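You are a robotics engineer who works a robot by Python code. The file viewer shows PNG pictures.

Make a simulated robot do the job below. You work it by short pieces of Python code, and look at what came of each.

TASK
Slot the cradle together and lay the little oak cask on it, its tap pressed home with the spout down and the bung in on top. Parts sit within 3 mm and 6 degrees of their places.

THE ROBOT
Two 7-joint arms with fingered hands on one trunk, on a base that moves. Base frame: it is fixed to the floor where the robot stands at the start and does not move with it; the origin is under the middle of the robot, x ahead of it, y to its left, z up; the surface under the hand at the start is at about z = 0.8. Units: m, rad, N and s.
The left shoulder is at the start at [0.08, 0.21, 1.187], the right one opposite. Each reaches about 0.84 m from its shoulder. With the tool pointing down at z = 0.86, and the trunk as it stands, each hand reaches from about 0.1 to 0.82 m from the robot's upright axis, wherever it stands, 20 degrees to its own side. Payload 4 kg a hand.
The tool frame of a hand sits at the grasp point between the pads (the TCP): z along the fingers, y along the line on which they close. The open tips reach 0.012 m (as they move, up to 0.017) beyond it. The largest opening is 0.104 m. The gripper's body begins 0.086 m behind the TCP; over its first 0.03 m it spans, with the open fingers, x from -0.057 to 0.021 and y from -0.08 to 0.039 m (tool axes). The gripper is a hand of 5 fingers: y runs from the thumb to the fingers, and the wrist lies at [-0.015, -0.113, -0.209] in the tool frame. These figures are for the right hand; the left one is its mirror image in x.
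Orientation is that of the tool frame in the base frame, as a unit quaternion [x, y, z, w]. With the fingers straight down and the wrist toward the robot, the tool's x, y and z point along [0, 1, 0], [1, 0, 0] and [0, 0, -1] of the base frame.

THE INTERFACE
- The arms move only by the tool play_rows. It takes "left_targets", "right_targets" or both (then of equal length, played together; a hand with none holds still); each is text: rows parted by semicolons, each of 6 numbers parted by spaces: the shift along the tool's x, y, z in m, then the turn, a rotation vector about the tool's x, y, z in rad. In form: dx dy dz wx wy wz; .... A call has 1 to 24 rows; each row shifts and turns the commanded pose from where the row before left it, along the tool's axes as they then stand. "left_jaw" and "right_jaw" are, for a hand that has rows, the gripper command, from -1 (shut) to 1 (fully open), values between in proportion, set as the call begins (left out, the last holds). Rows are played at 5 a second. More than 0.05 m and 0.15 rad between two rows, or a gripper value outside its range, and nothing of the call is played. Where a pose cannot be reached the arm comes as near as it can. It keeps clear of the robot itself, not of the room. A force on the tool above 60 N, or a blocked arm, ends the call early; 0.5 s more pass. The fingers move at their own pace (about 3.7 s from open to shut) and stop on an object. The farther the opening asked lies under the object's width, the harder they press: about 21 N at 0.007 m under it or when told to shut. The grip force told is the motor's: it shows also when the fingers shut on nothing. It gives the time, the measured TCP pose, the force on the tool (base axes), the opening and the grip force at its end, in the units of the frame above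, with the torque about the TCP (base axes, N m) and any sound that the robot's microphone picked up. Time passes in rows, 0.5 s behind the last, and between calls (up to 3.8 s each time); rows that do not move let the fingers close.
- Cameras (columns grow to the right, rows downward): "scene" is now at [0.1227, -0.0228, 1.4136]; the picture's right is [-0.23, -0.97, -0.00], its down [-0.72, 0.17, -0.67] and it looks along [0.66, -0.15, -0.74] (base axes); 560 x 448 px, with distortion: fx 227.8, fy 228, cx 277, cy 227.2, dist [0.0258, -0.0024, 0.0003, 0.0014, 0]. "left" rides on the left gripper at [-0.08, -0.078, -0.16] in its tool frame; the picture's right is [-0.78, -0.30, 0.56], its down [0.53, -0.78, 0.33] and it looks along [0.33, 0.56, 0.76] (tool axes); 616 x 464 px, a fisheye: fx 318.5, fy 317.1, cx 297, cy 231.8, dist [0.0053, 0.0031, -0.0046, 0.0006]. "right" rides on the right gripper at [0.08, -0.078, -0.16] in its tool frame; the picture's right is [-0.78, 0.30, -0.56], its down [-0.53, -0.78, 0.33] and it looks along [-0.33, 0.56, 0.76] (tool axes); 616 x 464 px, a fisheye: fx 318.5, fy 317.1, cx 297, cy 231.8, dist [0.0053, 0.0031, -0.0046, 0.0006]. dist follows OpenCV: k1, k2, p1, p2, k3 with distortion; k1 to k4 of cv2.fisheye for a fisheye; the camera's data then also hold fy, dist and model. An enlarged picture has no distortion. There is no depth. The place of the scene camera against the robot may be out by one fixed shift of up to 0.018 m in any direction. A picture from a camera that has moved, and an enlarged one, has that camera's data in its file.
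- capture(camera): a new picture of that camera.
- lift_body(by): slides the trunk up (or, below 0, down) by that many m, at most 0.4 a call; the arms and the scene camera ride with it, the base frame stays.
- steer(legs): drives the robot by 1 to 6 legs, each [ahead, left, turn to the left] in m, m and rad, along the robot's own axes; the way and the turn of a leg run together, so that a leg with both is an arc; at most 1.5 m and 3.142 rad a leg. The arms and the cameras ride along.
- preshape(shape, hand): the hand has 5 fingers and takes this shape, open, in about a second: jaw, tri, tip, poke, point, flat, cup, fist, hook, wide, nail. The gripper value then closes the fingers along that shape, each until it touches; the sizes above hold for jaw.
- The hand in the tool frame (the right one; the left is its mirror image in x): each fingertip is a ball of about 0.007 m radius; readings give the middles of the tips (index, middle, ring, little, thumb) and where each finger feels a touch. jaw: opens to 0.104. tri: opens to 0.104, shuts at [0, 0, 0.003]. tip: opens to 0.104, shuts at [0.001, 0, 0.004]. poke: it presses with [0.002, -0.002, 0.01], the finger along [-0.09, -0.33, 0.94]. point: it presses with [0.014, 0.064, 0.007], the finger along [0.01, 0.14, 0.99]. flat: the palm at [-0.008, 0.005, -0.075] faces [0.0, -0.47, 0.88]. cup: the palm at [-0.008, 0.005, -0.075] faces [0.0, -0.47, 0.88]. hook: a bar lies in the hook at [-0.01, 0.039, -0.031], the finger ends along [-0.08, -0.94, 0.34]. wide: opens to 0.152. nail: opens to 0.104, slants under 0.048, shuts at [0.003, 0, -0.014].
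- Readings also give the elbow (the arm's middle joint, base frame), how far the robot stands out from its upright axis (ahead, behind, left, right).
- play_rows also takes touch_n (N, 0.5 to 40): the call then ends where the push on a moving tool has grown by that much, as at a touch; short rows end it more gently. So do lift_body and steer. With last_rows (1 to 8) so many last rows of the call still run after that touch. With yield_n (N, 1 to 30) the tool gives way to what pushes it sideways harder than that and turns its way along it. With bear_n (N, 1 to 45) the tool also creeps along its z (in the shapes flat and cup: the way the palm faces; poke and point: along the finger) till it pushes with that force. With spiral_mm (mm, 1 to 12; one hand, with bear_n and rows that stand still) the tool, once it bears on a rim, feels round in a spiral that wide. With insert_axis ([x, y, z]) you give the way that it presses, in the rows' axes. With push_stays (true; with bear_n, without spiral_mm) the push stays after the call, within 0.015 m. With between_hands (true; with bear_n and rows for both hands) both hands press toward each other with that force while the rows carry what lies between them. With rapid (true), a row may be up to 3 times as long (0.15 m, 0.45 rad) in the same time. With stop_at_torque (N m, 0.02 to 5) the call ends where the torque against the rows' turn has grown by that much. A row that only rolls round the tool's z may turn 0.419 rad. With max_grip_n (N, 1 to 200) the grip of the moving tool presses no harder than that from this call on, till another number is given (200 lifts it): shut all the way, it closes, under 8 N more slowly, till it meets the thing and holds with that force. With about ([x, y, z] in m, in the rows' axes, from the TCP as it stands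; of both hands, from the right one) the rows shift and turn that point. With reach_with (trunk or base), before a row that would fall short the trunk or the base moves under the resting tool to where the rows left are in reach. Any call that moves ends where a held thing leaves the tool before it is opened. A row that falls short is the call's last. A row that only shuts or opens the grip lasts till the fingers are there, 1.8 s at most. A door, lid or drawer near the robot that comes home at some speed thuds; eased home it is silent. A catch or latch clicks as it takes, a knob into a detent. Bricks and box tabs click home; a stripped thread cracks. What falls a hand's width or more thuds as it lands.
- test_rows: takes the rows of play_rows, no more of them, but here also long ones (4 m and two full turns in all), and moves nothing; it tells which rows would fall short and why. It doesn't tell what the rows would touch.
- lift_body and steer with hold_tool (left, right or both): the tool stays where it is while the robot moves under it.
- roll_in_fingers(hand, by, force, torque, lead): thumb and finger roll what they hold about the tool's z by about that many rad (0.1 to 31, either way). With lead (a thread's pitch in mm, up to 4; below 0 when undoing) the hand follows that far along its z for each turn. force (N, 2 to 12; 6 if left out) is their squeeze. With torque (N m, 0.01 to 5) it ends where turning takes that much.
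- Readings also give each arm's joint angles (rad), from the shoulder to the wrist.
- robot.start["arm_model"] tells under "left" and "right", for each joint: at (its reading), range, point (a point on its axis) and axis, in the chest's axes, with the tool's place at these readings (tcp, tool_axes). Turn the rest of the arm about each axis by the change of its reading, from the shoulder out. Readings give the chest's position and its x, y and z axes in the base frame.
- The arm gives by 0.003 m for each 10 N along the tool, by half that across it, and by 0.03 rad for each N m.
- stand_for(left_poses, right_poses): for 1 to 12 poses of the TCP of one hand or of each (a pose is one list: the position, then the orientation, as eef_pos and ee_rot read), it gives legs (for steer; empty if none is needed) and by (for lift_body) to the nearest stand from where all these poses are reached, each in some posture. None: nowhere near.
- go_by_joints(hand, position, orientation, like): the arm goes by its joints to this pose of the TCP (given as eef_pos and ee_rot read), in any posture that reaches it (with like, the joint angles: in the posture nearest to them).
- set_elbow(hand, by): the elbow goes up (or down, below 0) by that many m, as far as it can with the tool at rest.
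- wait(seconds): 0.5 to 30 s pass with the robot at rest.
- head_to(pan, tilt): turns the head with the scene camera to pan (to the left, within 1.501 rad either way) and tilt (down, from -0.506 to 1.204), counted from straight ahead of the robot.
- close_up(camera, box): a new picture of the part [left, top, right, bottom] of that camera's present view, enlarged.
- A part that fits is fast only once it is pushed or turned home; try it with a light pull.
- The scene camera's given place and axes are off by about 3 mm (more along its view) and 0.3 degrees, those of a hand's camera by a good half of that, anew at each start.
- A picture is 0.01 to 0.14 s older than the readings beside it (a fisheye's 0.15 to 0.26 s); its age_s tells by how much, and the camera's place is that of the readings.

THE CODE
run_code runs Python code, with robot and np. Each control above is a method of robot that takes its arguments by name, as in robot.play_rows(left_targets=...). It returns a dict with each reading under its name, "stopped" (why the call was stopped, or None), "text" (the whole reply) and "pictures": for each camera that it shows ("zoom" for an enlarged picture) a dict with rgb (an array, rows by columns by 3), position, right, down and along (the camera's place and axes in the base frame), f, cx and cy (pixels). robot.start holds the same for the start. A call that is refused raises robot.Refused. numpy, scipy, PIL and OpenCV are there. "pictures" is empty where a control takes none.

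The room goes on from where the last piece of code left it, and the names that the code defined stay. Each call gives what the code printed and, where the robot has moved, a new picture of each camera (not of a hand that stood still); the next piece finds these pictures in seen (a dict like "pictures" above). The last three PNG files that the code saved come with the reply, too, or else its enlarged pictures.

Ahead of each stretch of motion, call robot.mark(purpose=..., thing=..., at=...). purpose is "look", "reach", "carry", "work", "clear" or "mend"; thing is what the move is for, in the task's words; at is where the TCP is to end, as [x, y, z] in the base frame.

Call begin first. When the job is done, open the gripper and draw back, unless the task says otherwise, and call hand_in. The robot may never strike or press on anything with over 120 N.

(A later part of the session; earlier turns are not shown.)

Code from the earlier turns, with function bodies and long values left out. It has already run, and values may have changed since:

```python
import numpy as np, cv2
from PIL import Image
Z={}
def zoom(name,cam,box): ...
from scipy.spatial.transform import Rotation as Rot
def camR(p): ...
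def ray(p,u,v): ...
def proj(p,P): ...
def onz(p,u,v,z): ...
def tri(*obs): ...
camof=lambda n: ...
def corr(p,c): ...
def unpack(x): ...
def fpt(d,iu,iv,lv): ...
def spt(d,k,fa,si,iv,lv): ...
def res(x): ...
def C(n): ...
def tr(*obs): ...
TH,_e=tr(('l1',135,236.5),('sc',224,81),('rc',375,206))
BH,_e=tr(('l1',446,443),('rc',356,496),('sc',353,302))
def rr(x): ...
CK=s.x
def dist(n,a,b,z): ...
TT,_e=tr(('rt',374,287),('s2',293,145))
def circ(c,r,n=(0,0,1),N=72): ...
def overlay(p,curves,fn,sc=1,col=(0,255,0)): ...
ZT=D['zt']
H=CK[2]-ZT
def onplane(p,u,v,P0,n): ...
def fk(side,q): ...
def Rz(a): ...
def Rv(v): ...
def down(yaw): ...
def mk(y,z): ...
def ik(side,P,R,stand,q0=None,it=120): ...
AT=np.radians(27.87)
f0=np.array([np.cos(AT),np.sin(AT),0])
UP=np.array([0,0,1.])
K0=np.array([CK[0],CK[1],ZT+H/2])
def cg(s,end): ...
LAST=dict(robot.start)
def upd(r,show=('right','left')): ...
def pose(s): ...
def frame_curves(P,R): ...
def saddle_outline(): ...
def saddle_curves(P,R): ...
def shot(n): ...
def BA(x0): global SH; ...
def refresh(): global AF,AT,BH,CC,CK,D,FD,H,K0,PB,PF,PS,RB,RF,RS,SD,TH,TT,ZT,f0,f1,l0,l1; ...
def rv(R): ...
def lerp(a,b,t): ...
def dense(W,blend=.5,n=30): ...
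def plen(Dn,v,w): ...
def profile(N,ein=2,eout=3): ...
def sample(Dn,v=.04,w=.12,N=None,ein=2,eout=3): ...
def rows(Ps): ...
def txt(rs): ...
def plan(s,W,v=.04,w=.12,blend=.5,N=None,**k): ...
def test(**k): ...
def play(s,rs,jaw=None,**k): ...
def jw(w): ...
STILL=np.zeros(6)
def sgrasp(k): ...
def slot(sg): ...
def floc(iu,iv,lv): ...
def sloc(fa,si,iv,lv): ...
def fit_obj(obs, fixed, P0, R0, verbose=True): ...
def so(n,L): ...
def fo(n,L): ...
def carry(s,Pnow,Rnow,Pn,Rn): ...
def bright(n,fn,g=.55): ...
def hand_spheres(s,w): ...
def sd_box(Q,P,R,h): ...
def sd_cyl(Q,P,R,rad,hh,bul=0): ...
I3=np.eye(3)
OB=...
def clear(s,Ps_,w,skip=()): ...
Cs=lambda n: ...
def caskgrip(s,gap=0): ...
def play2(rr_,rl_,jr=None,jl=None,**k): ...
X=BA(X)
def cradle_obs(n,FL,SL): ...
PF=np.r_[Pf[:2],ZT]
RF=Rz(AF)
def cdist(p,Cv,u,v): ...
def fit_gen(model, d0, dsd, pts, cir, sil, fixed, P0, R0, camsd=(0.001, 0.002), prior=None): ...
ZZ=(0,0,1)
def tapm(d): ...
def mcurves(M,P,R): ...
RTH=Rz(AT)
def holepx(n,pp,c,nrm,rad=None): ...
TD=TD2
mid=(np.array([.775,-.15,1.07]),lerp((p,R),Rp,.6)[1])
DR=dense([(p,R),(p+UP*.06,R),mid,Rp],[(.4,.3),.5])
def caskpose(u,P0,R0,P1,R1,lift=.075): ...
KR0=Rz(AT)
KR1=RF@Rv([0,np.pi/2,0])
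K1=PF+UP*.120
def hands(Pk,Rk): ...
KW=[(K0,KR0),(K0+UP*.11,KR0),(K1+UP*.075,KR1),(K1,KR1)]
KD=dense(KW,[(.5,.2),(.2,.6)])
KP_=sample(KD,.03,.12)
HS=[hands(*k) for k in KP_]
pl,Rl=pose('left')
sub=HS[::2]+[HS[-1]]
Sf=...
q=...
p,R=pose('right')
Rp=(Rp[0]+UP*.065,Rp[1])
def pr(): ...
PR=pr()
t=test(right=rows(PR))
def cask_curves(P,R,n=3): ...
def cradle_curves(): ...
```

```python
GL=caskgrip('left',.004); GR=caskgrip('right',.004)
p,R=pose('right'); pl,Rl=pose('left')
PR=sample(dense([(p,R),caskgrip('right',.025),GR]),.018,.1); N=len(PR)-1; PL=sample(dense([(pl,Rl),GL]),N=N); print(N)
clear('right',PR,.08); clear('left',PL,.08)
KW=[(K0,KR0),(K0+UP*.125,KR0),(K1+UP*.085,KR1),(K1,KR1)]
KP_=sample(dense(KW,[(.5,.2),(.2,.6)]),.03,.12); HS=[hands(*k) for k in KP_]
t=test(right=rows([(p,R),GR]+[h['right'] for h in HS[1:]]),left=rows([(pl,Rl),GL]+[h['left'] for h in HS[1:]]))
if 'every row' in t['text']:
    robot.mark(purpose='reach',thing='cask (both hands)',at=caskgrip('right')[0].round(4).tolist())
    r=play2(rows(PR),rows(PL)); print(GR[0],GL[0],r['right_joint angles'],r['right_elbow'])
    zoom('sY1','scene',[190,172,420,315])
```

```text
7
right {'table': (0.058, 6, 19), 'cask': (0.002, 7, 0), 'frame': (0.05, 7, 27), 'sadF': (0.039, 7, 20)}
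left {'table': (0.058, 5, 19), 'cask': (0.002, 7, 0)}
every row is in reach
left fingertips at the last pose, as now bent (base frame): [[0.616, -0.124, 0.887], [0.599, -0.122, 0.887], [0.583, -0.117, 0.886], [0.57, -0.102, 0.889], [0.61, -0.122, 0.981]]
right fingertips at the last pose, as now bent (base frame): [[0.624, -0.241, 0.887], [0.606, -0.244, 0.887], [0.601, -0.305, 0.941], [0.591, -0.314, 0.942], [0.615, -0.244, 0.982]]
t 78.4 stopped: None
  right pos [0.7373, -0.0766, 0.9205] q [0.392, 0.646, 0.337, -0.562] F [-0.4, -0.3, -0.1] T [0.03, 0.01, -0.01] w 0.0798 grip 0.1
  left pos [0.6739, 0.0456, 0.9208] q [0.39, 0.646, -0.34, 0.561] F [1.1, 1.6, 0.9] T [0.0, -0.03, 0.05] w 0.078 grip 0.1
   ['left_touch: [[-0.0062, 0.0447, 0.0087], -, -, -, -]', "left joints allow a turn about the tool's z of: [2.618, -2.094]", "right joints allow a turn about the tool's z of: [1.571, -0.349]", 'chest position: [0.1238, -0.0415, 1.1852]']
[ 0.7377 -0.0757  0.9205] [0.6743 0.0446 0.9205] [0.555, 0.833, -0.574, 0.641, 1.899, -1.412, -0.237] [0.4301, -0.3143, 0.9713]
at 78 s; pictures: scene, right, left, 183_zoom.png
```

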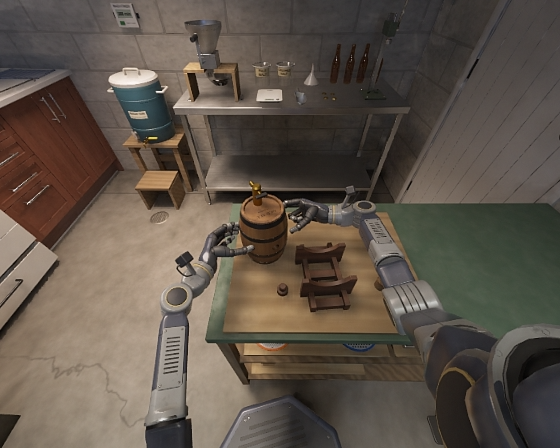

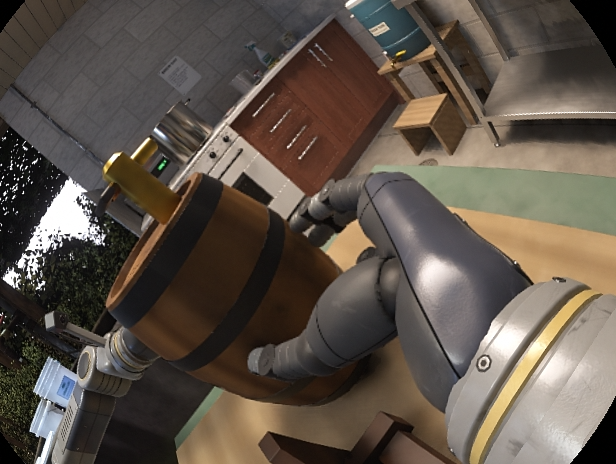

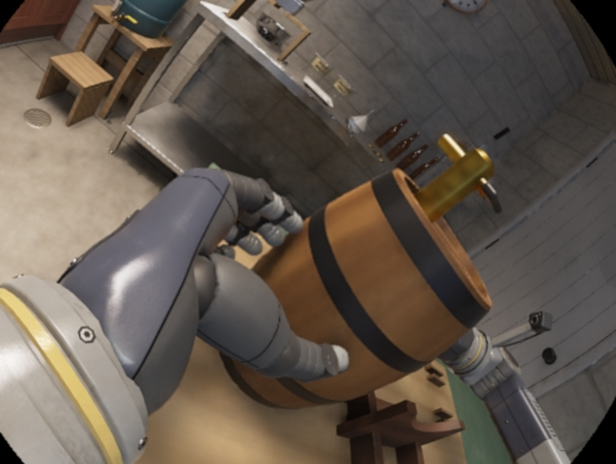

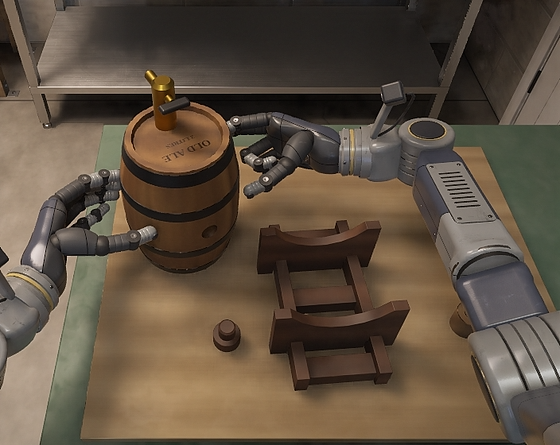

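```python
p,R=pose('right'); ab=(R.T@(K0-p)).tolist(); print(ab)
r=play2([STILL]*9,[STILL]*9,between_hands=True,bear_n=26,about=ab); print(r['left_fingertips'],r['right_fingertips'])
zoom('sY2','scene',[200,172,330,285]); overlay(C('sY2'),cask_curves(K0,KR0),'o1.png',2)
```

```text
[-0.0021964976614722628, 0.0007939055296687153, 0.06963226373469973]
t 80.5 stopped: None
  right pos [0.7341, -0.0664, 0.9244] q [0.399, 0.641, 0.344, -0.558] F [12.9, -20.4, -0.2] T [-0.08, 0.06, -0.06] w 0.0854 grip 5.1
  left pos [0.683, 0.0389, 0.9205] q [0.388, 0.649, -0.337, 0.561] F [-16.1, 23.6, 2.3] T [0.01, 0.06, -0.31] w 0.0845 grip 4.2
   ['left_mean force: [-10.6, 16.47, 1.52]', 'left_touch: [[-0.006, 0.0481, 0.0064], [0.0093, 0.0479, 0.008], [0.0266, 0.041, 0.0038], -, [0.0011, -0.052, 0.0054]]', 'right_mean force: [9.16, -13.54, 0.23]', 'right_touch: [[0.0081, 0.049, 0.0063], [-0.008, 0.049, 0.0078], -, -, [-0.0025, -0.0493, 0.005]]', "left joints allow a turn about the tool's z of: [0.0, -3.491]", "right joints allow a turn about the tool's z of: [1.745, -0.524]", 'chest position: [0.1222, -0.0403, 1.1861]']
[[-0.006, 0.0508, 0.0032], [0.0114, 0.0502, 0.0037], [0.0278, 0.0453, 0.0003], [0.0411, 0.0405, -0.0116], [0.0014, -0.0565, 0.0015]] [[0.0091, 0.0524, 0.0031], [-0.0099, 0.0518, 0.0037], [-0.0247, -0.0058, -0.0602], [-0.0363, -0.0068, -0.0661], [-0.001, -0.0523, 0.002]]
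at 81 s; pictures: scene, right, left, o1.png
```

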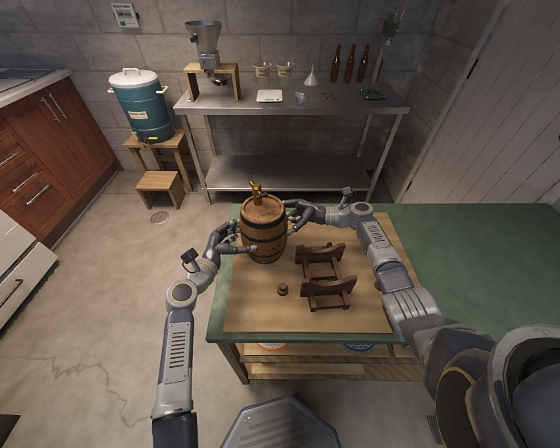

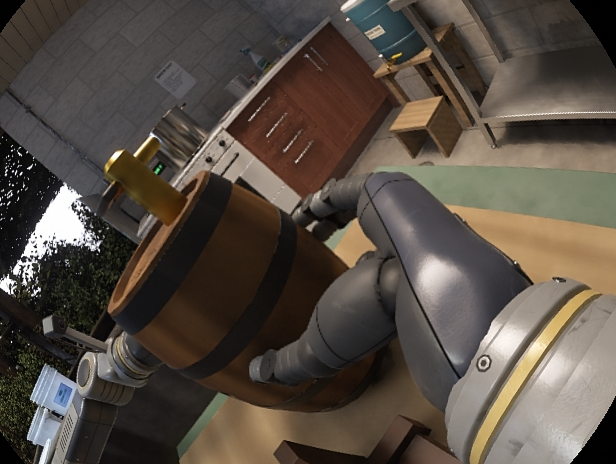

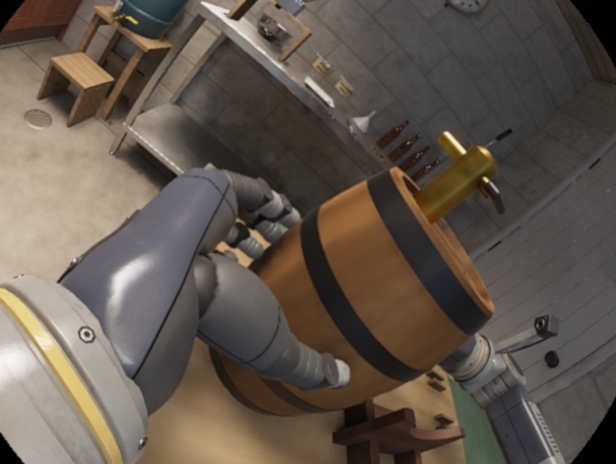

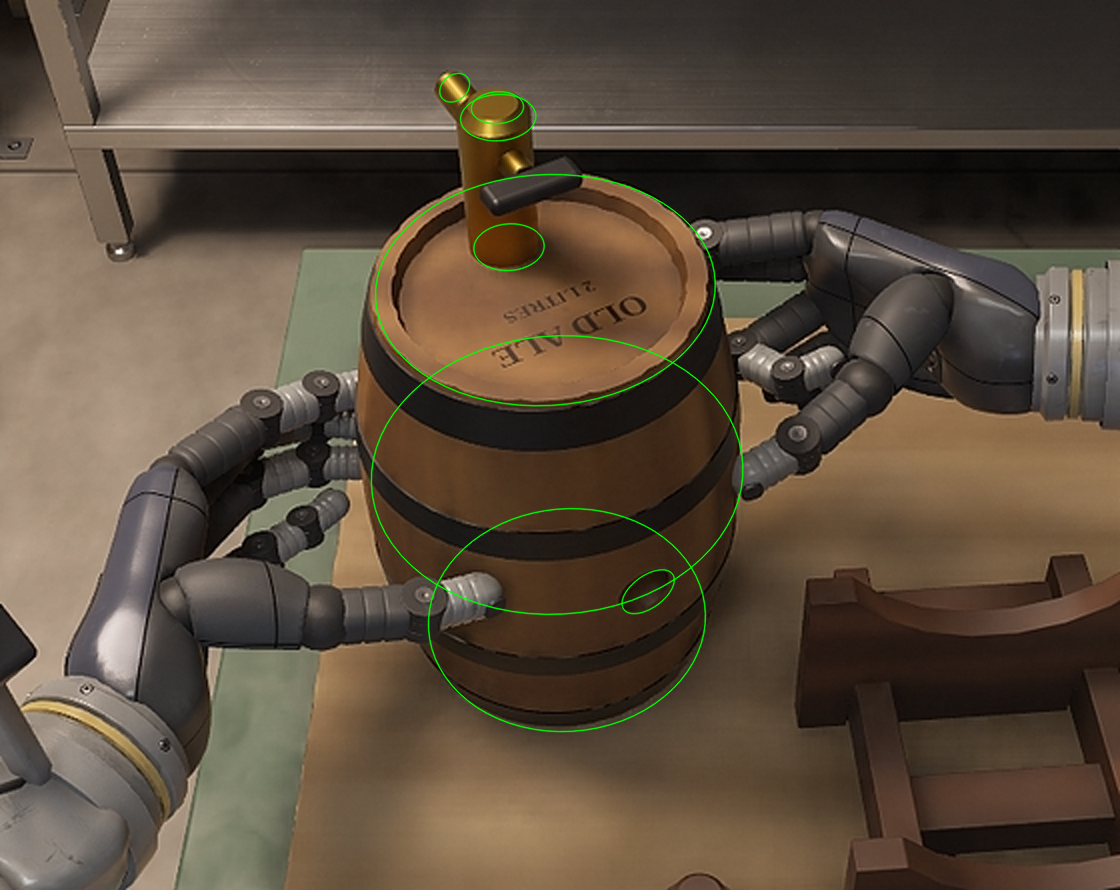

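```python
RC={'right':Rot.from_quat([0.392,0.646,0.337,-0.562]).as_matrix(),'left':Rot.from_quat([0.39,0.646,-0.34,0.561]).as_matrix()}
def krows(KP):
    out={}; Rn={}
    for s in RC:
        R=RC[s].copy(); rs=[]
        for a,b in zip(KP,KP[1:]):
            dR=b[1]@a[1].T; rs.append(np.r_[R.T@(b[0]-a[0]),R.T@rv(dR)]); R=dR@R
        out[s]=rs; Rn[s]=R
    return out,Rn
def kplay(KP,still=0,bear=26,**k):
    p,R=pose('right'); ab=(RC['right'].T@(KP[0][0]-p)).tolist(); o,Rn=krows(KP)
    r=play2(o['right']+[STILL]*still,o['left']+[STILL]*still,between_hands=True,bear_n=bear,about=ab,**k); RC.update(Rn)
    print(r['left_fingertips'],r['right_fingertips'],'sumF',np.array(r['left_contact_force'])+r['right_contact_force']); return r
robot.mark(purpose='carry',thing='cask',at=hands(K1,KR1)['right'][0].round(4).tolist())
r=kplay(sample(dense([(K0,KR0),(K0+UP*.022,KR0)]),.008,.1,ein=2,eout=1),still=1)
zoom('sY3','scene',[200,172,330,285]); overlay(C('sY3'),cask_curves(K0+UP*.02,KR0),'o1.png',2)
```

```text
t 82.0 stopped: None
  right pos [0.7345, -0.0641, 0.9419] q [0.402, 0.643, 0.342, -0.556] F [12.9, -20.3, -4.2] T [-0.14, -0.06, 0.0] w 0.0861 grip 4.7
  left pos [0.6857, 0.0355, 0.9371] q [0.39, 0.653, -0.335, 0.557] F [-11.6, 20.0, -7.4] T [0.17, 0.12, -0.17] w 0.0862 grip 5.0
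   ['left_touch: [[-0.0046, 0.049, 0.0064], [0.0101, 0.0489, 0.0083], [0.0273, 0.0424, 0.0044], -, [0.0094, -0.0517, 0.0043]]', 'right_touch: [[0.0088, 0.049, 0.0054], [-0.0092, 0.0495, 0.0069], -, -, [-0.0068, -0.05, 0.0046]]', "left joints allow a turn about the tool's z of: [2.793, -3.491]", "right joints allow a turn about the tool's z of: [1.745, -0.698]", 'chest position: [0.1266, -0.0405, 1.1855]']
[[-0.0057, 0.0518, 0.003], [0.0121, 0.0512, 0.003], [0.0278, 0.0453, 0.0003], [0.0411, 0.0405, -0.0116], [0.0094, -0.0557, 0.0014]] [[0.0091, 0.0524, 0.0031], [-0.0104, 0.0529, 0.0032], [-0.0244, -0.0058, -0.0587], [-0.0363, -0.007, -0.0643], [-0.007, -0.0541, 0.0015]] sumF [  1.3  -0.3 -11.6]
at 82 s; pictures: scene, right, left, o1.png
```

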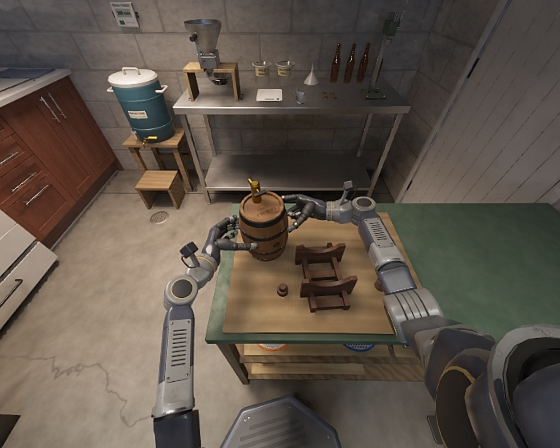

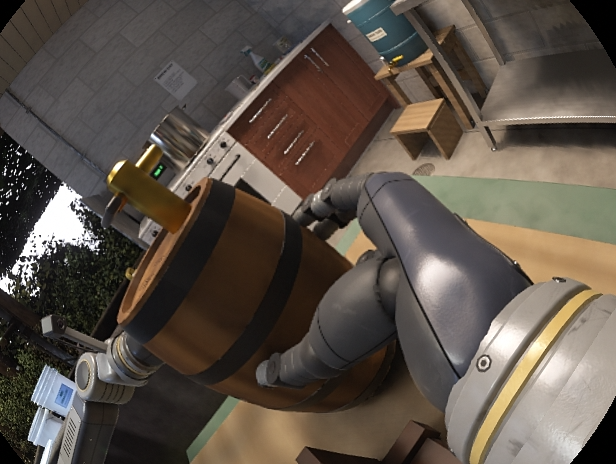

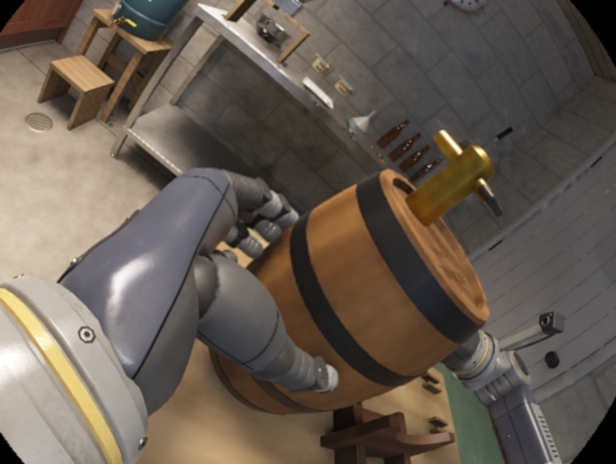

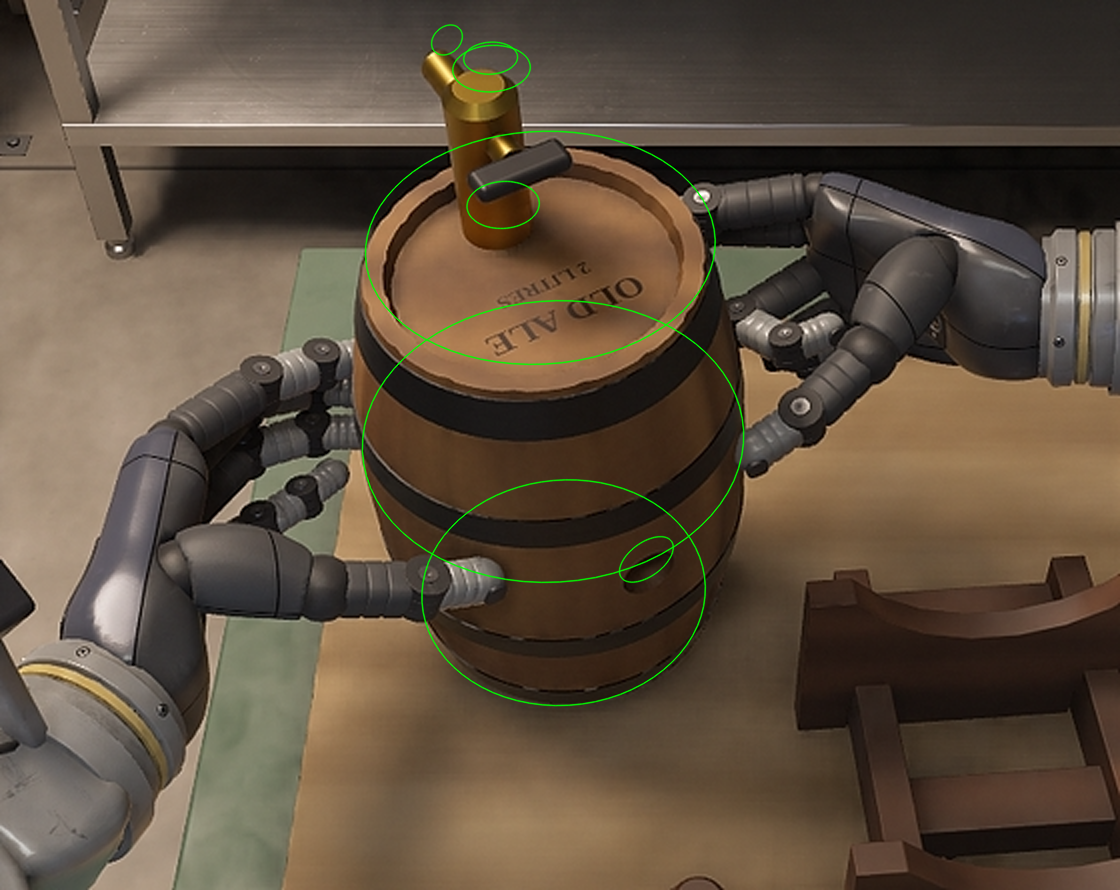

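```python
a=robot.capture(camera='left')['pictures']['left']['rgb']
r=upd(robot.wait(seconds=0.8)); print(r['left_fingertips'],r['right_fingertips'])
b=robot.capture(camera='left')['pictures']['left']['rgb']
Image.fromarray(np.hstack([cv2.resize(x[110:420,200:520],None,fx=2,fy=2) for x in (a,b)])).save('o1.png')
g=lambda x:cv2.cvtColor(x[180:380,345:490],cv2.COLOR_RGB2GRAY).astype(np.float32)
print(cv2.phaseCorrelate(g(a),g(b)))
```

```text
t 82.8 stopped: None
  right pos [0.7342, -0.0646, 0.942] q [0.4, 0.643, 0.341, -0.557] F [11.8, -20.5, -4.3] T [-0.14, -0.05, -0.02] w 0.0865 grip 4.6
  left pos [0.6856, 0.0358, 0.9371] q [0.39, 0.653, -0.334, 0.557] F [-12.2, 20.4, -7.5] T [0.18, 0.08, -0.2] w 0.0862 grip 5.2
[[-0.0057, 0.0518, 0.003], [0.0121, 0.0512, 0.003], [0.0278, 0.0453, 0.0003], [0.0423, 0.0419, -0.012], [0.0094, -0.0557, 0.0014]] [[0.0082, 0.0531, 0.0023], [-0.0104, 0.0529, 0.0032], [-0.0244, -0.0058, -0.0587], [-0.0363, -0.007, -0.0643], [-0.007, -0.0535, 0.0019]]
((-0.49679758170948674, 0.32958733140297625), 0.7791079188028971)
at 83 s; pictures: scene, o1.png
```

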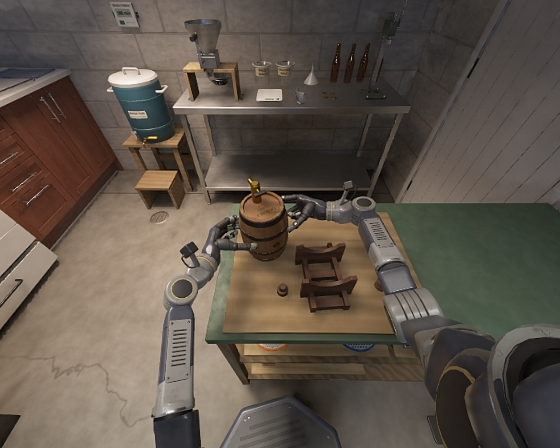

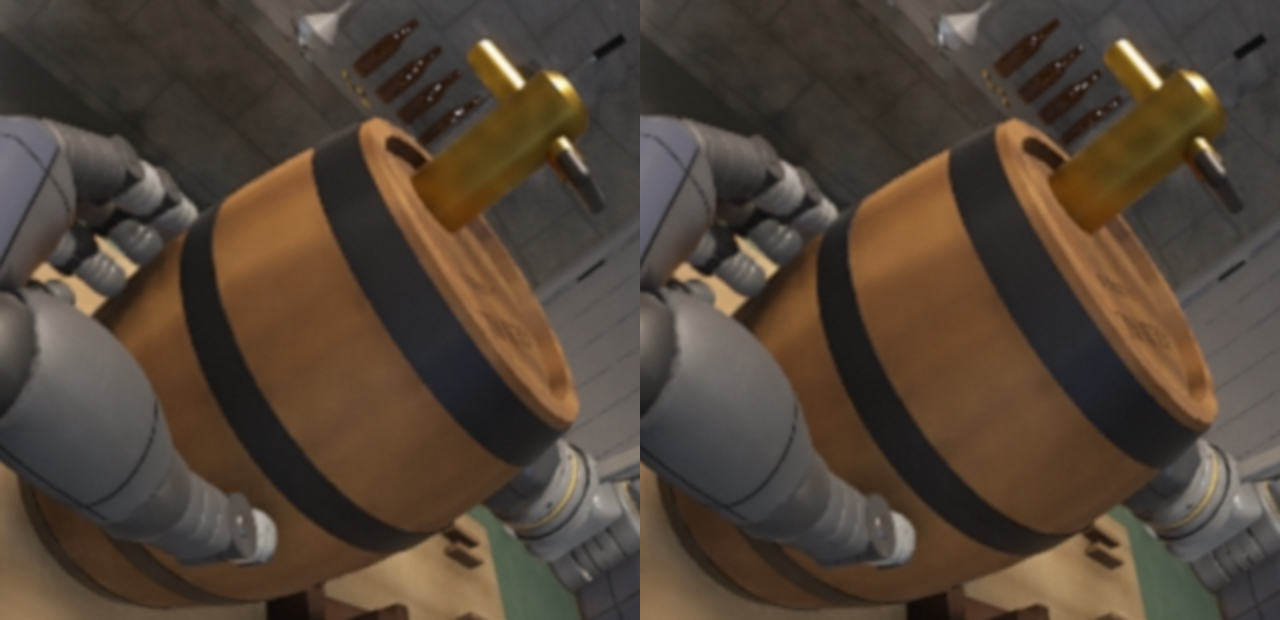

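```python
Kc=K0+UP*.022
KW=[(Kc,KR0),(K0+UP*.135,lerp((K0,KR0),(K1,KR1),.12)[1]),(K1+UP*.085,KR1),(K1+UP*.04,KR1)]
KP_=sample(dense(KW,[(.5,.2),(.2,.8)]),.025,.1,N=23,ein=2,eout=2); 
print(max(np.linalg.norm(b[0]-a[0]) for a,b in zip(KP_,KP_[1:])),max(np.linalg.norm(rv(b[1]@a[1].T)) for a,b in zip(KP_,KP_[1:])))
mn={k:min(float(OB[k](Sf@R_.T+P_-UP*.012).min()) for P_,R_ in KP_[1:]) for k in ['sadF','sadN','table','bung']}; print(mn)
if min(mn.values())>.01:
    r=kplay(KP_,still=1); print(r['right_joint angles'],r['left_joint angles'])
    zoom('sZ1','scene',[270,195,390,325])
```

```text
0.02236242920058007 0.08944971680232028
{'sadF': 0.0016393179016018335, 'sadN': 0.0016393179016018335, 'table': 0.016732217972537808, 'bung': 0.07827198920727156}
at 83 s; pictures: none, as the robot has not moved
```

```python
def sd_sad(Q,sg):
    q=(Q-slot(sg))@RF; return np.maximum(sd_box(Q,slot(sg)+UP*.041,RF,np.array([.006,.072,.041])),.0665-np.hypot(q[:,1],q[:,2]-.120))
OB['sadF']=lambda Q:sd_sad(Q,1); OB['sadN']=lambda Q:sd_sad(Q,-1)
Sf=np.vstack([circ([0,0,H/2*t],.0708-.0126*t*t,N=48) for t in np.linspace(-1,1,21)]+[np.array([[.029+.036,0,.135],[.029,0,.15]])])
cl={k:[round(float(OB[k](Sf@R_.T+P_-UP*.012).min()),3) for P_,R_ in KP_[1:]] for k in ['sadF','sadN','table','bung']}; print(cl)
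if min(min(v) for v in cl.values())>.01:
    r=kplay(KP_,still=1); print(r['right_joint angles'],r['left_joint angles'])
    zoom('sZ1','scene',[270,195,390,325])
```

```text
{'sadF': [0.036, 0.036, 0.038, 0.04, 0.04, 0.044, 0.045, 0.041, 0.033, 0.025, 0.021, 0.022, 0.029, 0.036, 0.041, 0.045, 0.047, 0.048, 0.047, 0.041, 0.032, 0.022, 0.016], 'sadN': [0.115, 0.116, 0.116, 0.116, 0.111, 0.104, 0.098, 0.092, 0.088, 0.087, 0.085, 0.079, 0.07, 0.056, 0.043, 0.034, 0.032, 0.036, 0.039, 0.039, 0.032, 0.022, 0.016], 'table': [0.017, 0.03, 0.051, 0.071, 0.09, 0.1, 0.103, 0.103, 0.1, 0.099, 0.099, 0.099, 0.1, 0.102, 0.105, 0.108, 0.113, 0.117, 0.12, 0.116, 0.1, 0.085, 0.077], 'bung': [0.078, 0.079, 0.081, 0.089, 0.1, 0.109, 0.116, 0.12, 0.118, 0.108, 0.097, 0.088, 0.082, 0.08, 0.082, 0.087, 0.095, 0.103, 0.108, 0.11, 0.102, 0.091, 0.086]}
t 87.9 stopped: None
  right pos [0.6079, -0.2411, 0.9687] q [0.707, 0.057, -0.06, -0.703] F [2.0, -25.9, -7.4] T [-0.15, -0.03, 0.02] w 0.0863 grip 5.0
  left pos [0.6039, -0.1299, 0.9667] q [0.032, 0.711, -0.702, -0.033] F [-1.4, 25.8, -5.6] T [0.07, -0.09, -0.19] w 0.0865 grip 5.3
   ['left_touch: [[-0.0062, 0.0527, 0.0047], [0.011, 0.0524, 0.0066], [0.0272, 0.0468, 0.0028], -, [0.005, -0.0494, 0.005]]', 'right_touch: [[0.0085, 0.0523, 0.0043], [-0.009, 0.0527, 0.0063], -, -, [-0.0039, -0.0472, 0.0055]]', "left joints allow a turn about the tool's z of: [3.142, -1.222]", "right joints allow a turn about the tool's z of: [0.873, -2.793]", 'chest position: [0.126, -0.0435, 1.1842]']
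[[-0.0052, 0.0562, 0.0026], [0.0119, 0.0563, 0.0033], [0.0278, 0.0509, -0.0019], [0.0432, 0.0433, -0.0135], [0.0056, -0.0534, 0.0011]] [[0.0095, 0.0557, 0.0025], [-0.0088, 0.056, 0.0034], [-0.0244, -0.0058, -0.0587], [-0.0363, -0.007, -0.0643], [-0.0029, -0.0516, 0.002]] sumF [  0.6  -0.1 -13. ]
[1.169, 0.831, -0.787, 1.311, 1.58, -2.03, 1.656] [-0.934, 0.962, 0.993, 1.223, 0.166, -1.941, 1.574]
at 88 s; pictures: scene, right, left, 196_zoom.png
```

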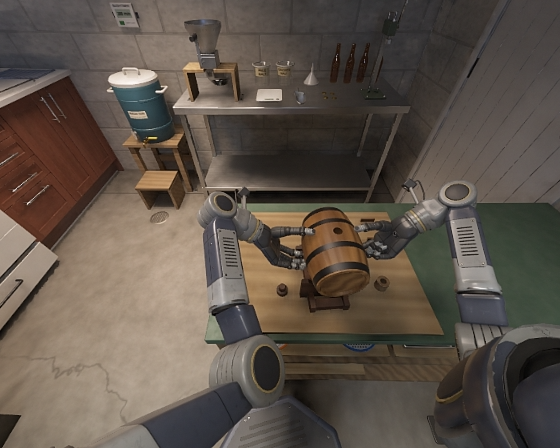

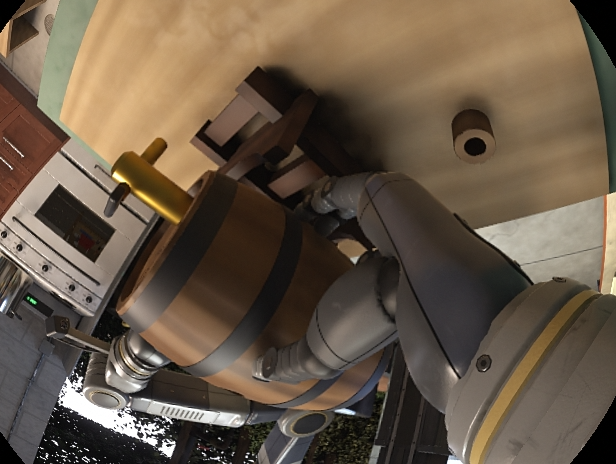

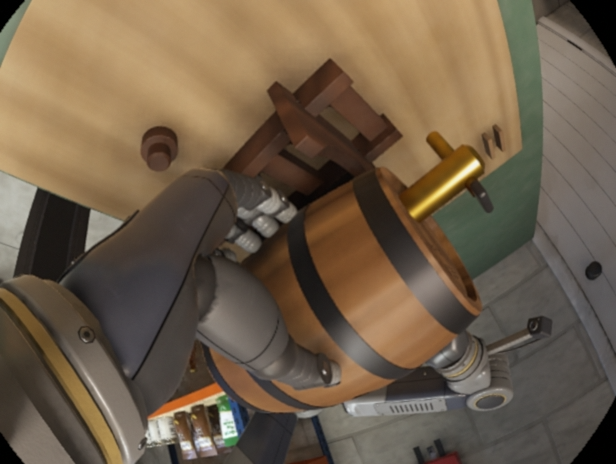

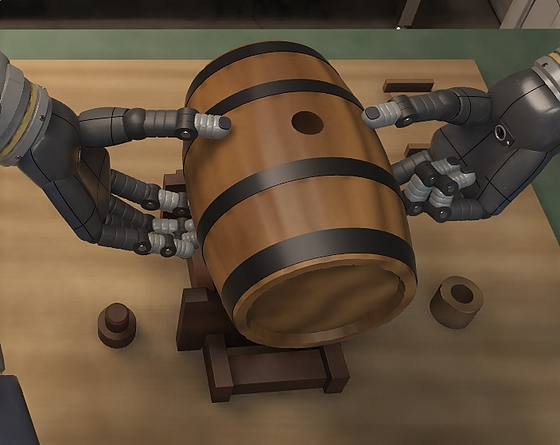

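```python
zoom('rZ1','right',[95,55,325,260]); zoom('lZ1','left',[260,50,500,260]); zoom('sZ2','scene',[272,203,382,315])
bright('rZ1','o1.png',.7);bright('lZ1','o2.png',.85); Image.fromarray(cv2.resize((255*(Z['sZ2']['rgb']/255.)**.7).astype(np.uint8),None,fx=2,fy=2,interpolation=cv2.INTER_CUBIC)).save('o3.png')
```

```text
at 88 s; pictures: o1.png, o2.png, o3.png
```

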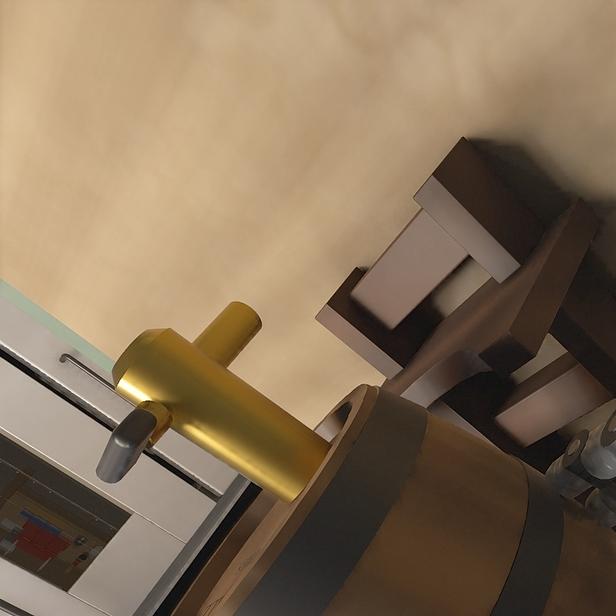

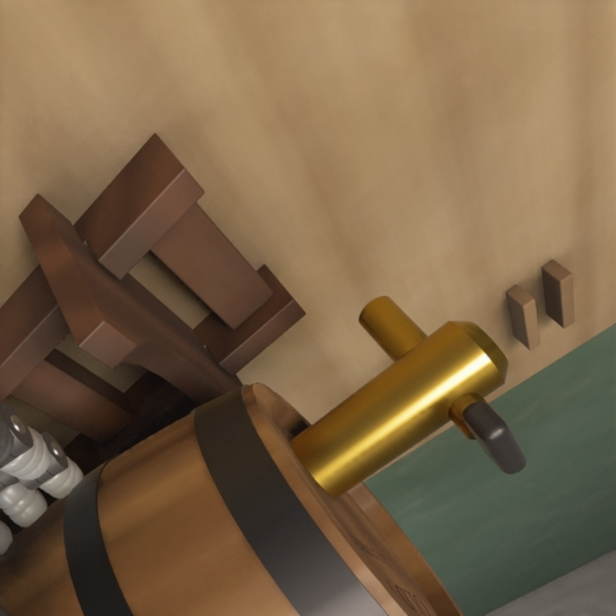

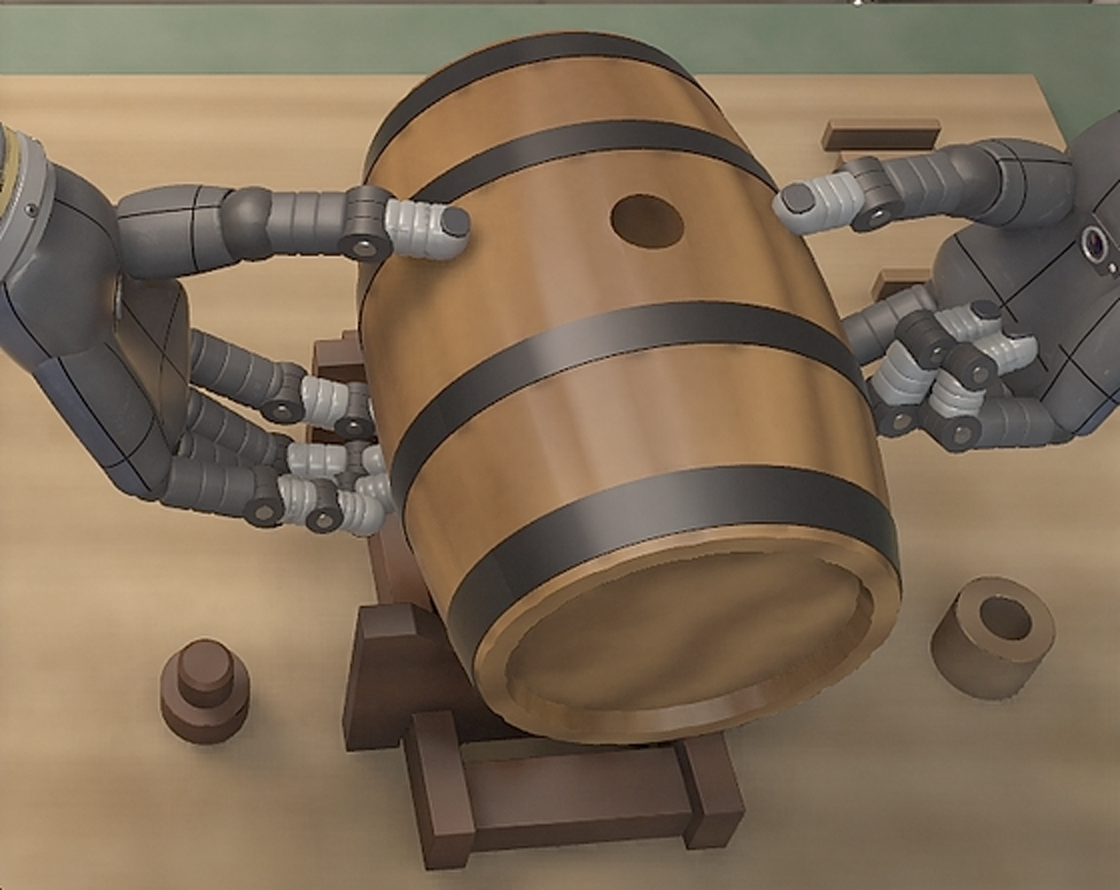

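```python
from scipy.ndimage import map_coordinates, gaussian_filter
def caskm(d):
    a1,ra1,a2,ra2,b1,rb1,b2,rb2,yaw=d; M={}
    for sg,n in((1,'+'),(-1,'-')):
        M['rim'+n]=((0,0,sg*H/2),CK[3],ZZ)
        for k,z,r_ in (('a1',a1,ra1),('a2',a2,ra2),('b1',b1,rb1),('b2',b2,rb2)): M[k+n]=((0,0,sg*z),r_,ZZ)
    M['bh']=((-.0701,0,0),.0105,(1,0,0)); o=np.array([.0289,0,H/2-.0058]); Ry=Rz(yaw)
    for k,v in tapm(TD).items():
        if k in('top','cham','sh','sp'): M[k]=(o+Ry@np.array(v[0]),v[1],Ry@np.array(v[2],float))
    return M
def hoop_edges(n,p,P,R,d,rng=8,N=60,thr=4):
    im=Z[n]['rgb'].astype(float); ch=gaussian_filter(100*(im[...,0]-im[...,2])/(im[...,0]+im[...,2]+12),1.); M=caskm(d); out=[]; hh,ww=ch.shape
    for k in ['a2+','a2-','b1+','b1-','b2+','b2-']:
        c,r_,_=M[k]; t=np.linspace(0,2*np.pi,N,endpoint=False); nr=np.c_[np.cos(t),np.sin(t),0*t]; Q=(np.array(c)+r_*nr)@R.T+P
        v=np.array(p['position'])-Q; v/=np.linalg.norm(v,axis=1)[:,None]; ok=((nr@R.T)*v).sum(1)>.3
        wood=np.sign(c[2])*(1 if k[:2]=='b1' else -1)*R[:,2]
        uv=proj(p,Q); tw=proj(p,Q+wood*.001)-uv; tg=proj(p,Q+np.cross(R[:,2],nr@R.T)*.001)-uv
        for i in np.where(ok)[0]:
            m=np.array([-tg[i,1],tg[i,0]]); m/=np.linalg.norm(m); m*=np.sign(m@tw[i])
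            if not(rng+4<uv[i,0]<ww-rng-4 and rng+4<uv[i,1]<hh-rng-4): continue
            s=np.arange(-rng-3,rng+3.01,.25); pr_=map_coordinates(ch,[uv[i,1]+s*m[1],uv[i,0]+s*m[0]],order=1); g=np.gradient(pr_,.25); g[:12]=0; g[-12:]=0; j=g.argmax()
            if g[j]>thr and 12<j<len(s)-13 and pr_[j+11]-pr_[j-11]>16: out.append((n,k,*(uv[i]+s[j]*m)))
    return out
def h(L): return [(a[0],a[1],a[2]/2-.25,a[3]/2-.25) for a in L]
def sw(n,sg,L): return [(n,slot(sg)+RF@sloc(*a[:4]),a[4],a[5]) for a in L]
fx=h(fo('sZ2',[(0,0,0,430,838),(0,1,0,474,836),(0,0,2,424,870),(1,0,0,411,713),(1,1,0,452,711),(0,2,0,703,816),(0,3,0,746,812),(0,3,2,727,846)])+[('sZ2',X[42:45],205,667)])+\
fo('rZ1',[(5,3,2,464,136),(5,3,0,432,175),(5,2,0,413,197),(5,1,0,327,303),(5,0,0,314,317),(5,1,2,357,266),(4,3,0,521,265),(4,2,0,501,284)])+fo('lZ1',[(5,0,2,156,132),(5,0,0,186,169),(5,1,0,205,192),(5,2,0,294,298),(5,3,0,306,313),(5,2,2,265,263),(4,0,0,98,260),(4,1,0,119,280)])
pts=h([('sZ2','bh',647,221)])
cir=h([('sZ2','rim-',*a) for a in [(473,672),(500,719),(560,738),(640,744),(740,727),(830,688),(885,637),(901,590)]])+[('rZ1','sp',236,301),('rZ1','sp',262,322),('rZ1','cham',168,328),('rZ1','cham',116,390),('lZ1','sp',359,318),('lZ1','sp',385,296),('lZ1','cham',455,321),('lZ1','cham',503,385)]
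sil=[('rZ1','sh',200,351),('rZ1','sh',300,420),('rZ1','sh',190,440),('rZ1','sh',260,485),('rZ1','sp',215,318),('rZ1','sp',248,343),('lZ1','sh',350,397),('lZ1','sh',420,344),('lZ1','sh',380,468),('lZ1','sh',440,427),('lZ1','sp',375,338),('lZ1','sp',410,318)]
KD0=np.array([.091,.060,.073,.064,.041,.069,.029,.070,0])
Pk,Rk,KD,Cc=fit_gen(caskm,KD0,np.array([.003]*8+[.02]),pts,cir,sil,fx,K1+UP*.03,KR1)
print('rel',RF.T@(Pk-PF),np.degrees(RF.T@rv(Rk@KR1.T)),KD)
cs=mcurves(caskm(KD),Pk,Rk)+frame_curves(PF,RF)
overlay(Cc['rZ1'],cs,'o1.png');overlay(Cc['lZ1'],cs,'o2.png');overlay(Cc['sZ2'],cs,'o3.png',2)
```

```text
res [ 0.2  0.2 -0.8 -0.8  0.4 -1.  -1.6 -1.1  0.4 -1.2  1.  -1.1 -1.4 -1.6 -0.9  0.7 -4.7 -0.5 -2.5  0.4 -0.2 -1.3 -0.3  1.5 -0.8 -0.8 -0.6 -0.6  0.3
 -0.4  2.  -0.5  0.2 -1.   0.4  1.2  0.5  1.  -0.7  0.6  0.8  0.2 -0.7  0.7 -1.   1.6 -0.3 -0.9 -0.8 -0.2  0.5 -1.5  0.   0.3 -0.8  0.4  0.2  1.
 -0.8  0.7  0.9 -0.  -0.5 -0.4 -0.2  0.3 -0.7 -1.4  0.3 -0.2  0.   0.8  0.2  0.4 -0.2  0.7  0.7  0.2  1.5 -1. ] 
sd [ 0.2141  0.3489  0.4134  7.9678  3.3462  3.4675  3.      3.      3.      3.      3.      3.      3.      3.     14.6584] {'lZ': array([ 0.0012,  0.0006,  0.001 , -0.0009,  0.0008,  0.0026]), 'rZ': array([-0.0013,  0.0003, -0.0004, -0.0004, -0.0022, -0.0028]), 'sZ': array([ 0.0008, -0.0007,  0.0008,  0.0005,  0.0012, -0.0006])}
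rel [-0.0133 -0.0035  0.1539] [0.742  0.0805 0.383 ] [0.091 0.06  0.073 0.064 0.041 0.069 0.029 0.07  0.005]
at 88 s; pictures: o1.png, o2.png, o3.png
```

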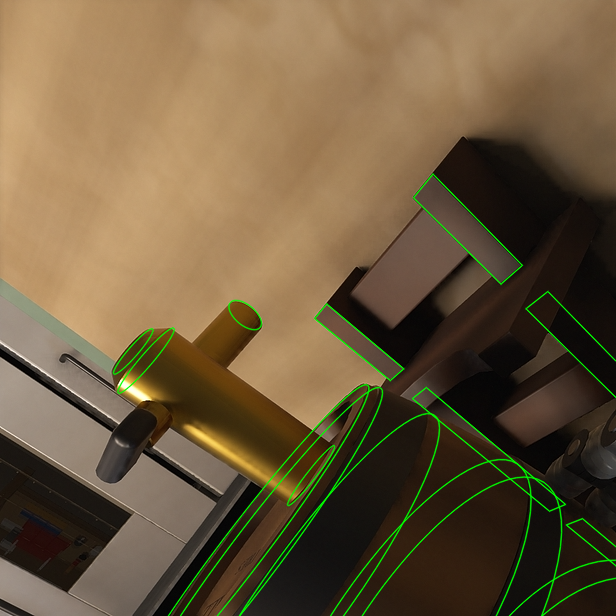

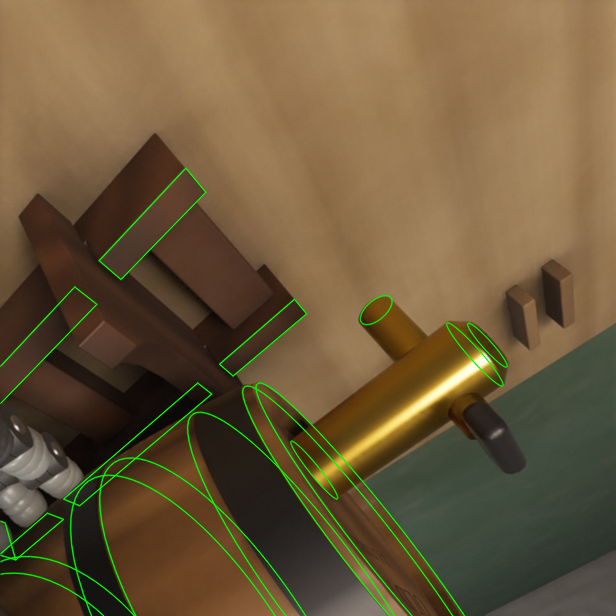

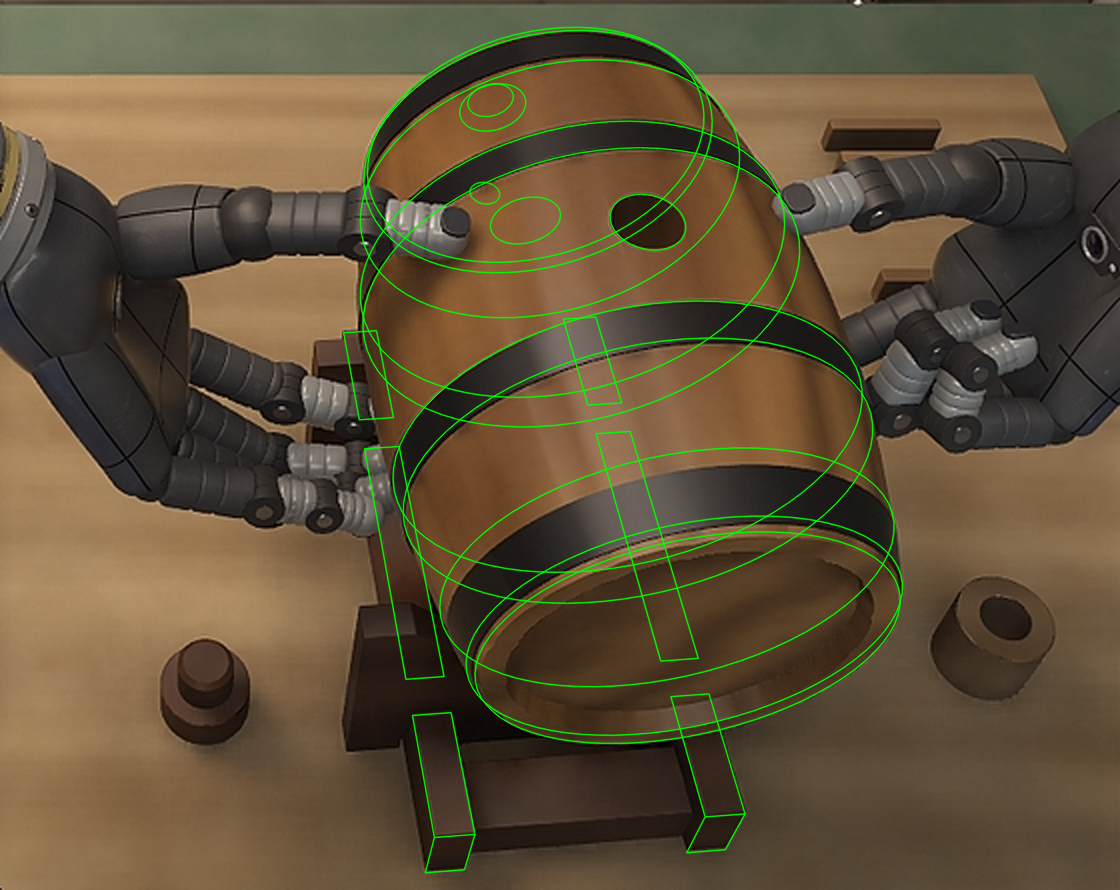

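```python
KD[2:4]=[.0755,.063]
for it,rng in enumerate([9,5]):
    ed=sum([hoop_edges(n,Cc[n],Pk,Rk,KD,rng,N=48) for n in ('rZ1','lZ1','sZ2')],[]); print(len(ed))
    import io,contextlib
    with contextlib.redirect_stdout(io.StringIO()) as fo_:
        Pk,Rk,KD,Cc=fit_gen(caskm,KD,np.array([.003]*8+[.02]),pts,cir+ed,sil,fx,Pk,Rk)
    print('rel',RF.T@(Pk-PF),np.degrees(RF.T@rv(Rk@KR1.T)),KD)
print(fo_.getvalue())
e=RF.T@(Pk-PF)
if abs(e[0]+.0133)<.002 and abs(e[1]+.0035)<.002:
    KP2=sample(dense([(Pk,Rk),(K1+UP*.02,KR1),(K1+UP*.007,KR1)]),.007,.05,ein=1,eout=1); print(len(KP2))
    r=kplay(KP2,still=2)
    zoom('rAa','right',[95,55,325,260]); zoom('lAa','left',[260,50,500,260]); zoom('sAa','scene',[272,203,382,315])
    bright('rAa','o1.png',.7);bright('lAa','o2.png',.85); Image.fromarray(cv2.resize((255*(Z['sAa']['rgb']/255.)**.7).astype(np.uint8),None,fx=2,fy=2,interpolation=cv2.INTER_CUBIC)).save('o3.png')
```

```text
119
rel [-0.0136 -0.0035  0.1531] [ 0.201  -0.2902  0.8367] [0.091  0.06   0.0771 0.0633 0.0413 0.0693 0.0294 0.0712 0.0012]
118
rel [-0.0136 -0.0035  0.1531] [ 0.2646 -0.2843  0.8427] [ 0.091   0.06    0.0771  0.0632  0.0413  0.0692  0.0293  0.071  -0.0013]
res [-0.8  1.4 -2.4 -0.4  1.1 -0.5 -1.3 -0.8  1.1 -0.5  0.8 -1.5 -2.3 -2.5 -0.9  0.9 -5.  -0.8  0.4 -0.1  0.4  2.1 -1.6 -1.4 -1.4 -0.6 -0.1  0.5  1.4
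  0.4  0.7  0.7  0.2  0.4  0.1 -0.2  0.1 -0.2  0.5  0.4  0.4  0.3 -0.5 -1.   1.1  0.4 -0.2 -0.5 -0.3 -0.3 -0.5 -0.5 -0.3 -0.2 -0.2 -0.2 -0.7  0.
 -0.   0.  -0.5 -0.  -0.1  1.   1.   1.1  0.8  0.6  0.6  0.4 -0.8 -0.8 -0.6  0.2 -0.   0.9  0.2  0.7  0.5  0.9  0.4  0.7  0.5  0.3 -0.3  0.  -0.
  0.   0.2  0.3  0.4  0.2  0.1 -0.7 -0.7 -0.9 -0.4 -0.4 -0.4 -0.3 -0.6 -0.1 -0.5 -0.8 -0.5 -1.1 -0.3 -1.2 -0.2 -0.4 -0.1 -0.1 -0.6 -0.1  0.7 -0.1
 -0.1 -0.2  0.2  0.   1.   0.8  0.9  0.9  0.7  0.4 -1.  -0.8 -0.8  0.2  0.3  0.7  0.7  0.7  0.7  1.1 -1.7  0.3 -0.4 -0.9 -0.2  1.6 -1.4 -1.2 -0.3
 -0.5  0.2 -0.4  2.  -0.7  0.2 -1.3  0.4  0.9  0.4  0.7 -0.7  0.3  0.9 -0.1 -0.6  0.4 -1.   1.3 -0.4 -1.2 -0.7 -0.1  0.7 -1.5  0.2  0.3 -0.7  0.2
  0.4  0.8 -0.8  0.6  0.9 -0.2 -0.5 -0.5 -0.4  0.  -0.9 -1.5  0.2 -0.3  0.1  1.1  0.2  0.8 -0.1  1.   0.2  0.2  1.1 -0.9] 
sd [ 0.1777  0.2164  0.2764  7.6991  1.8902  1.5813  3.      3.      0.1442  0.2846  0.1625  0.2712  0.1638  0.2717 14.1148] {'lZ': array([ 0.0017,  0.0003,  0.0016, -0.0011,  0.0004,  0.001 ]), 'rZ': array([-0.0014,  0.0006, -0.0009, -0.0004, -0.0014, -0.0029]), 'sZ': array([ 0.0007, -0.0005,  0.0014,  0.0004,  0.0017, -0.0002])}

7
t 90.0 stopped: None
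  right pos [0.6211, -0.2377, 0.9432] q [0.709, 0.051, -0.059, -0.701] F [1.9, -26.5, -5.4] T [-0.1, -0.04, 0.07] w 0.0863 grip 5.1
  left pos [0.6196, -0.1271, 0.9418] q [0.036, 0.71, -0.702, -0.041] F [-2.1, 25.9, -6.7] T [0.12, -0.08, -0.22] w 0.0865 grip 5.0
   ['left_mean force: [-1.67, 26.45, -6.45]', 'left_touch: [[-0.0051, 0.0527, 0.0047], [0.0109, 0.0536, 0.007], [0.0269, 0.0469, 0.0022], -, [0.0057, -0.0486, 0.0048]]', 'right_mean force: [1.76, -26.12, -5.55]', 'right_touch: [[0.0095, 0.0521, 0.0055], [-0.0088, 0.0535, 0.006], -, -, [-0.0031, -0.0467, 0.0062]]', "left joints allow a turn about the tool's z of: [2.793, -0.873]", "right joints allow a turn about the tool's z of: [0.873, -2.793]", 'chest position: [0.1262, -0.0433, 1.1842]']
[[-0.0052, 0.0562, 0.0026], [0.0119, 0.0563, 0.0033], [0.0278, 0.0509, -0.0019], [0.0432, 0.0433, -0.0135], [0.0056, -0.0534, 0.0011]] [[0.0095, 0.0557, 0.0025], [-0.0088, 0.056, 0.0034], [-0.0244, -0.0058, -0.0587], [-0.0363, -0.007, -0.0643], [-0.0029, -0.0516, 0.002]] sumF [ -0.2  -0.6 -12.1]
at 90 s; pictures: scene, right, left, o1.png, o2.png, o3.png
```

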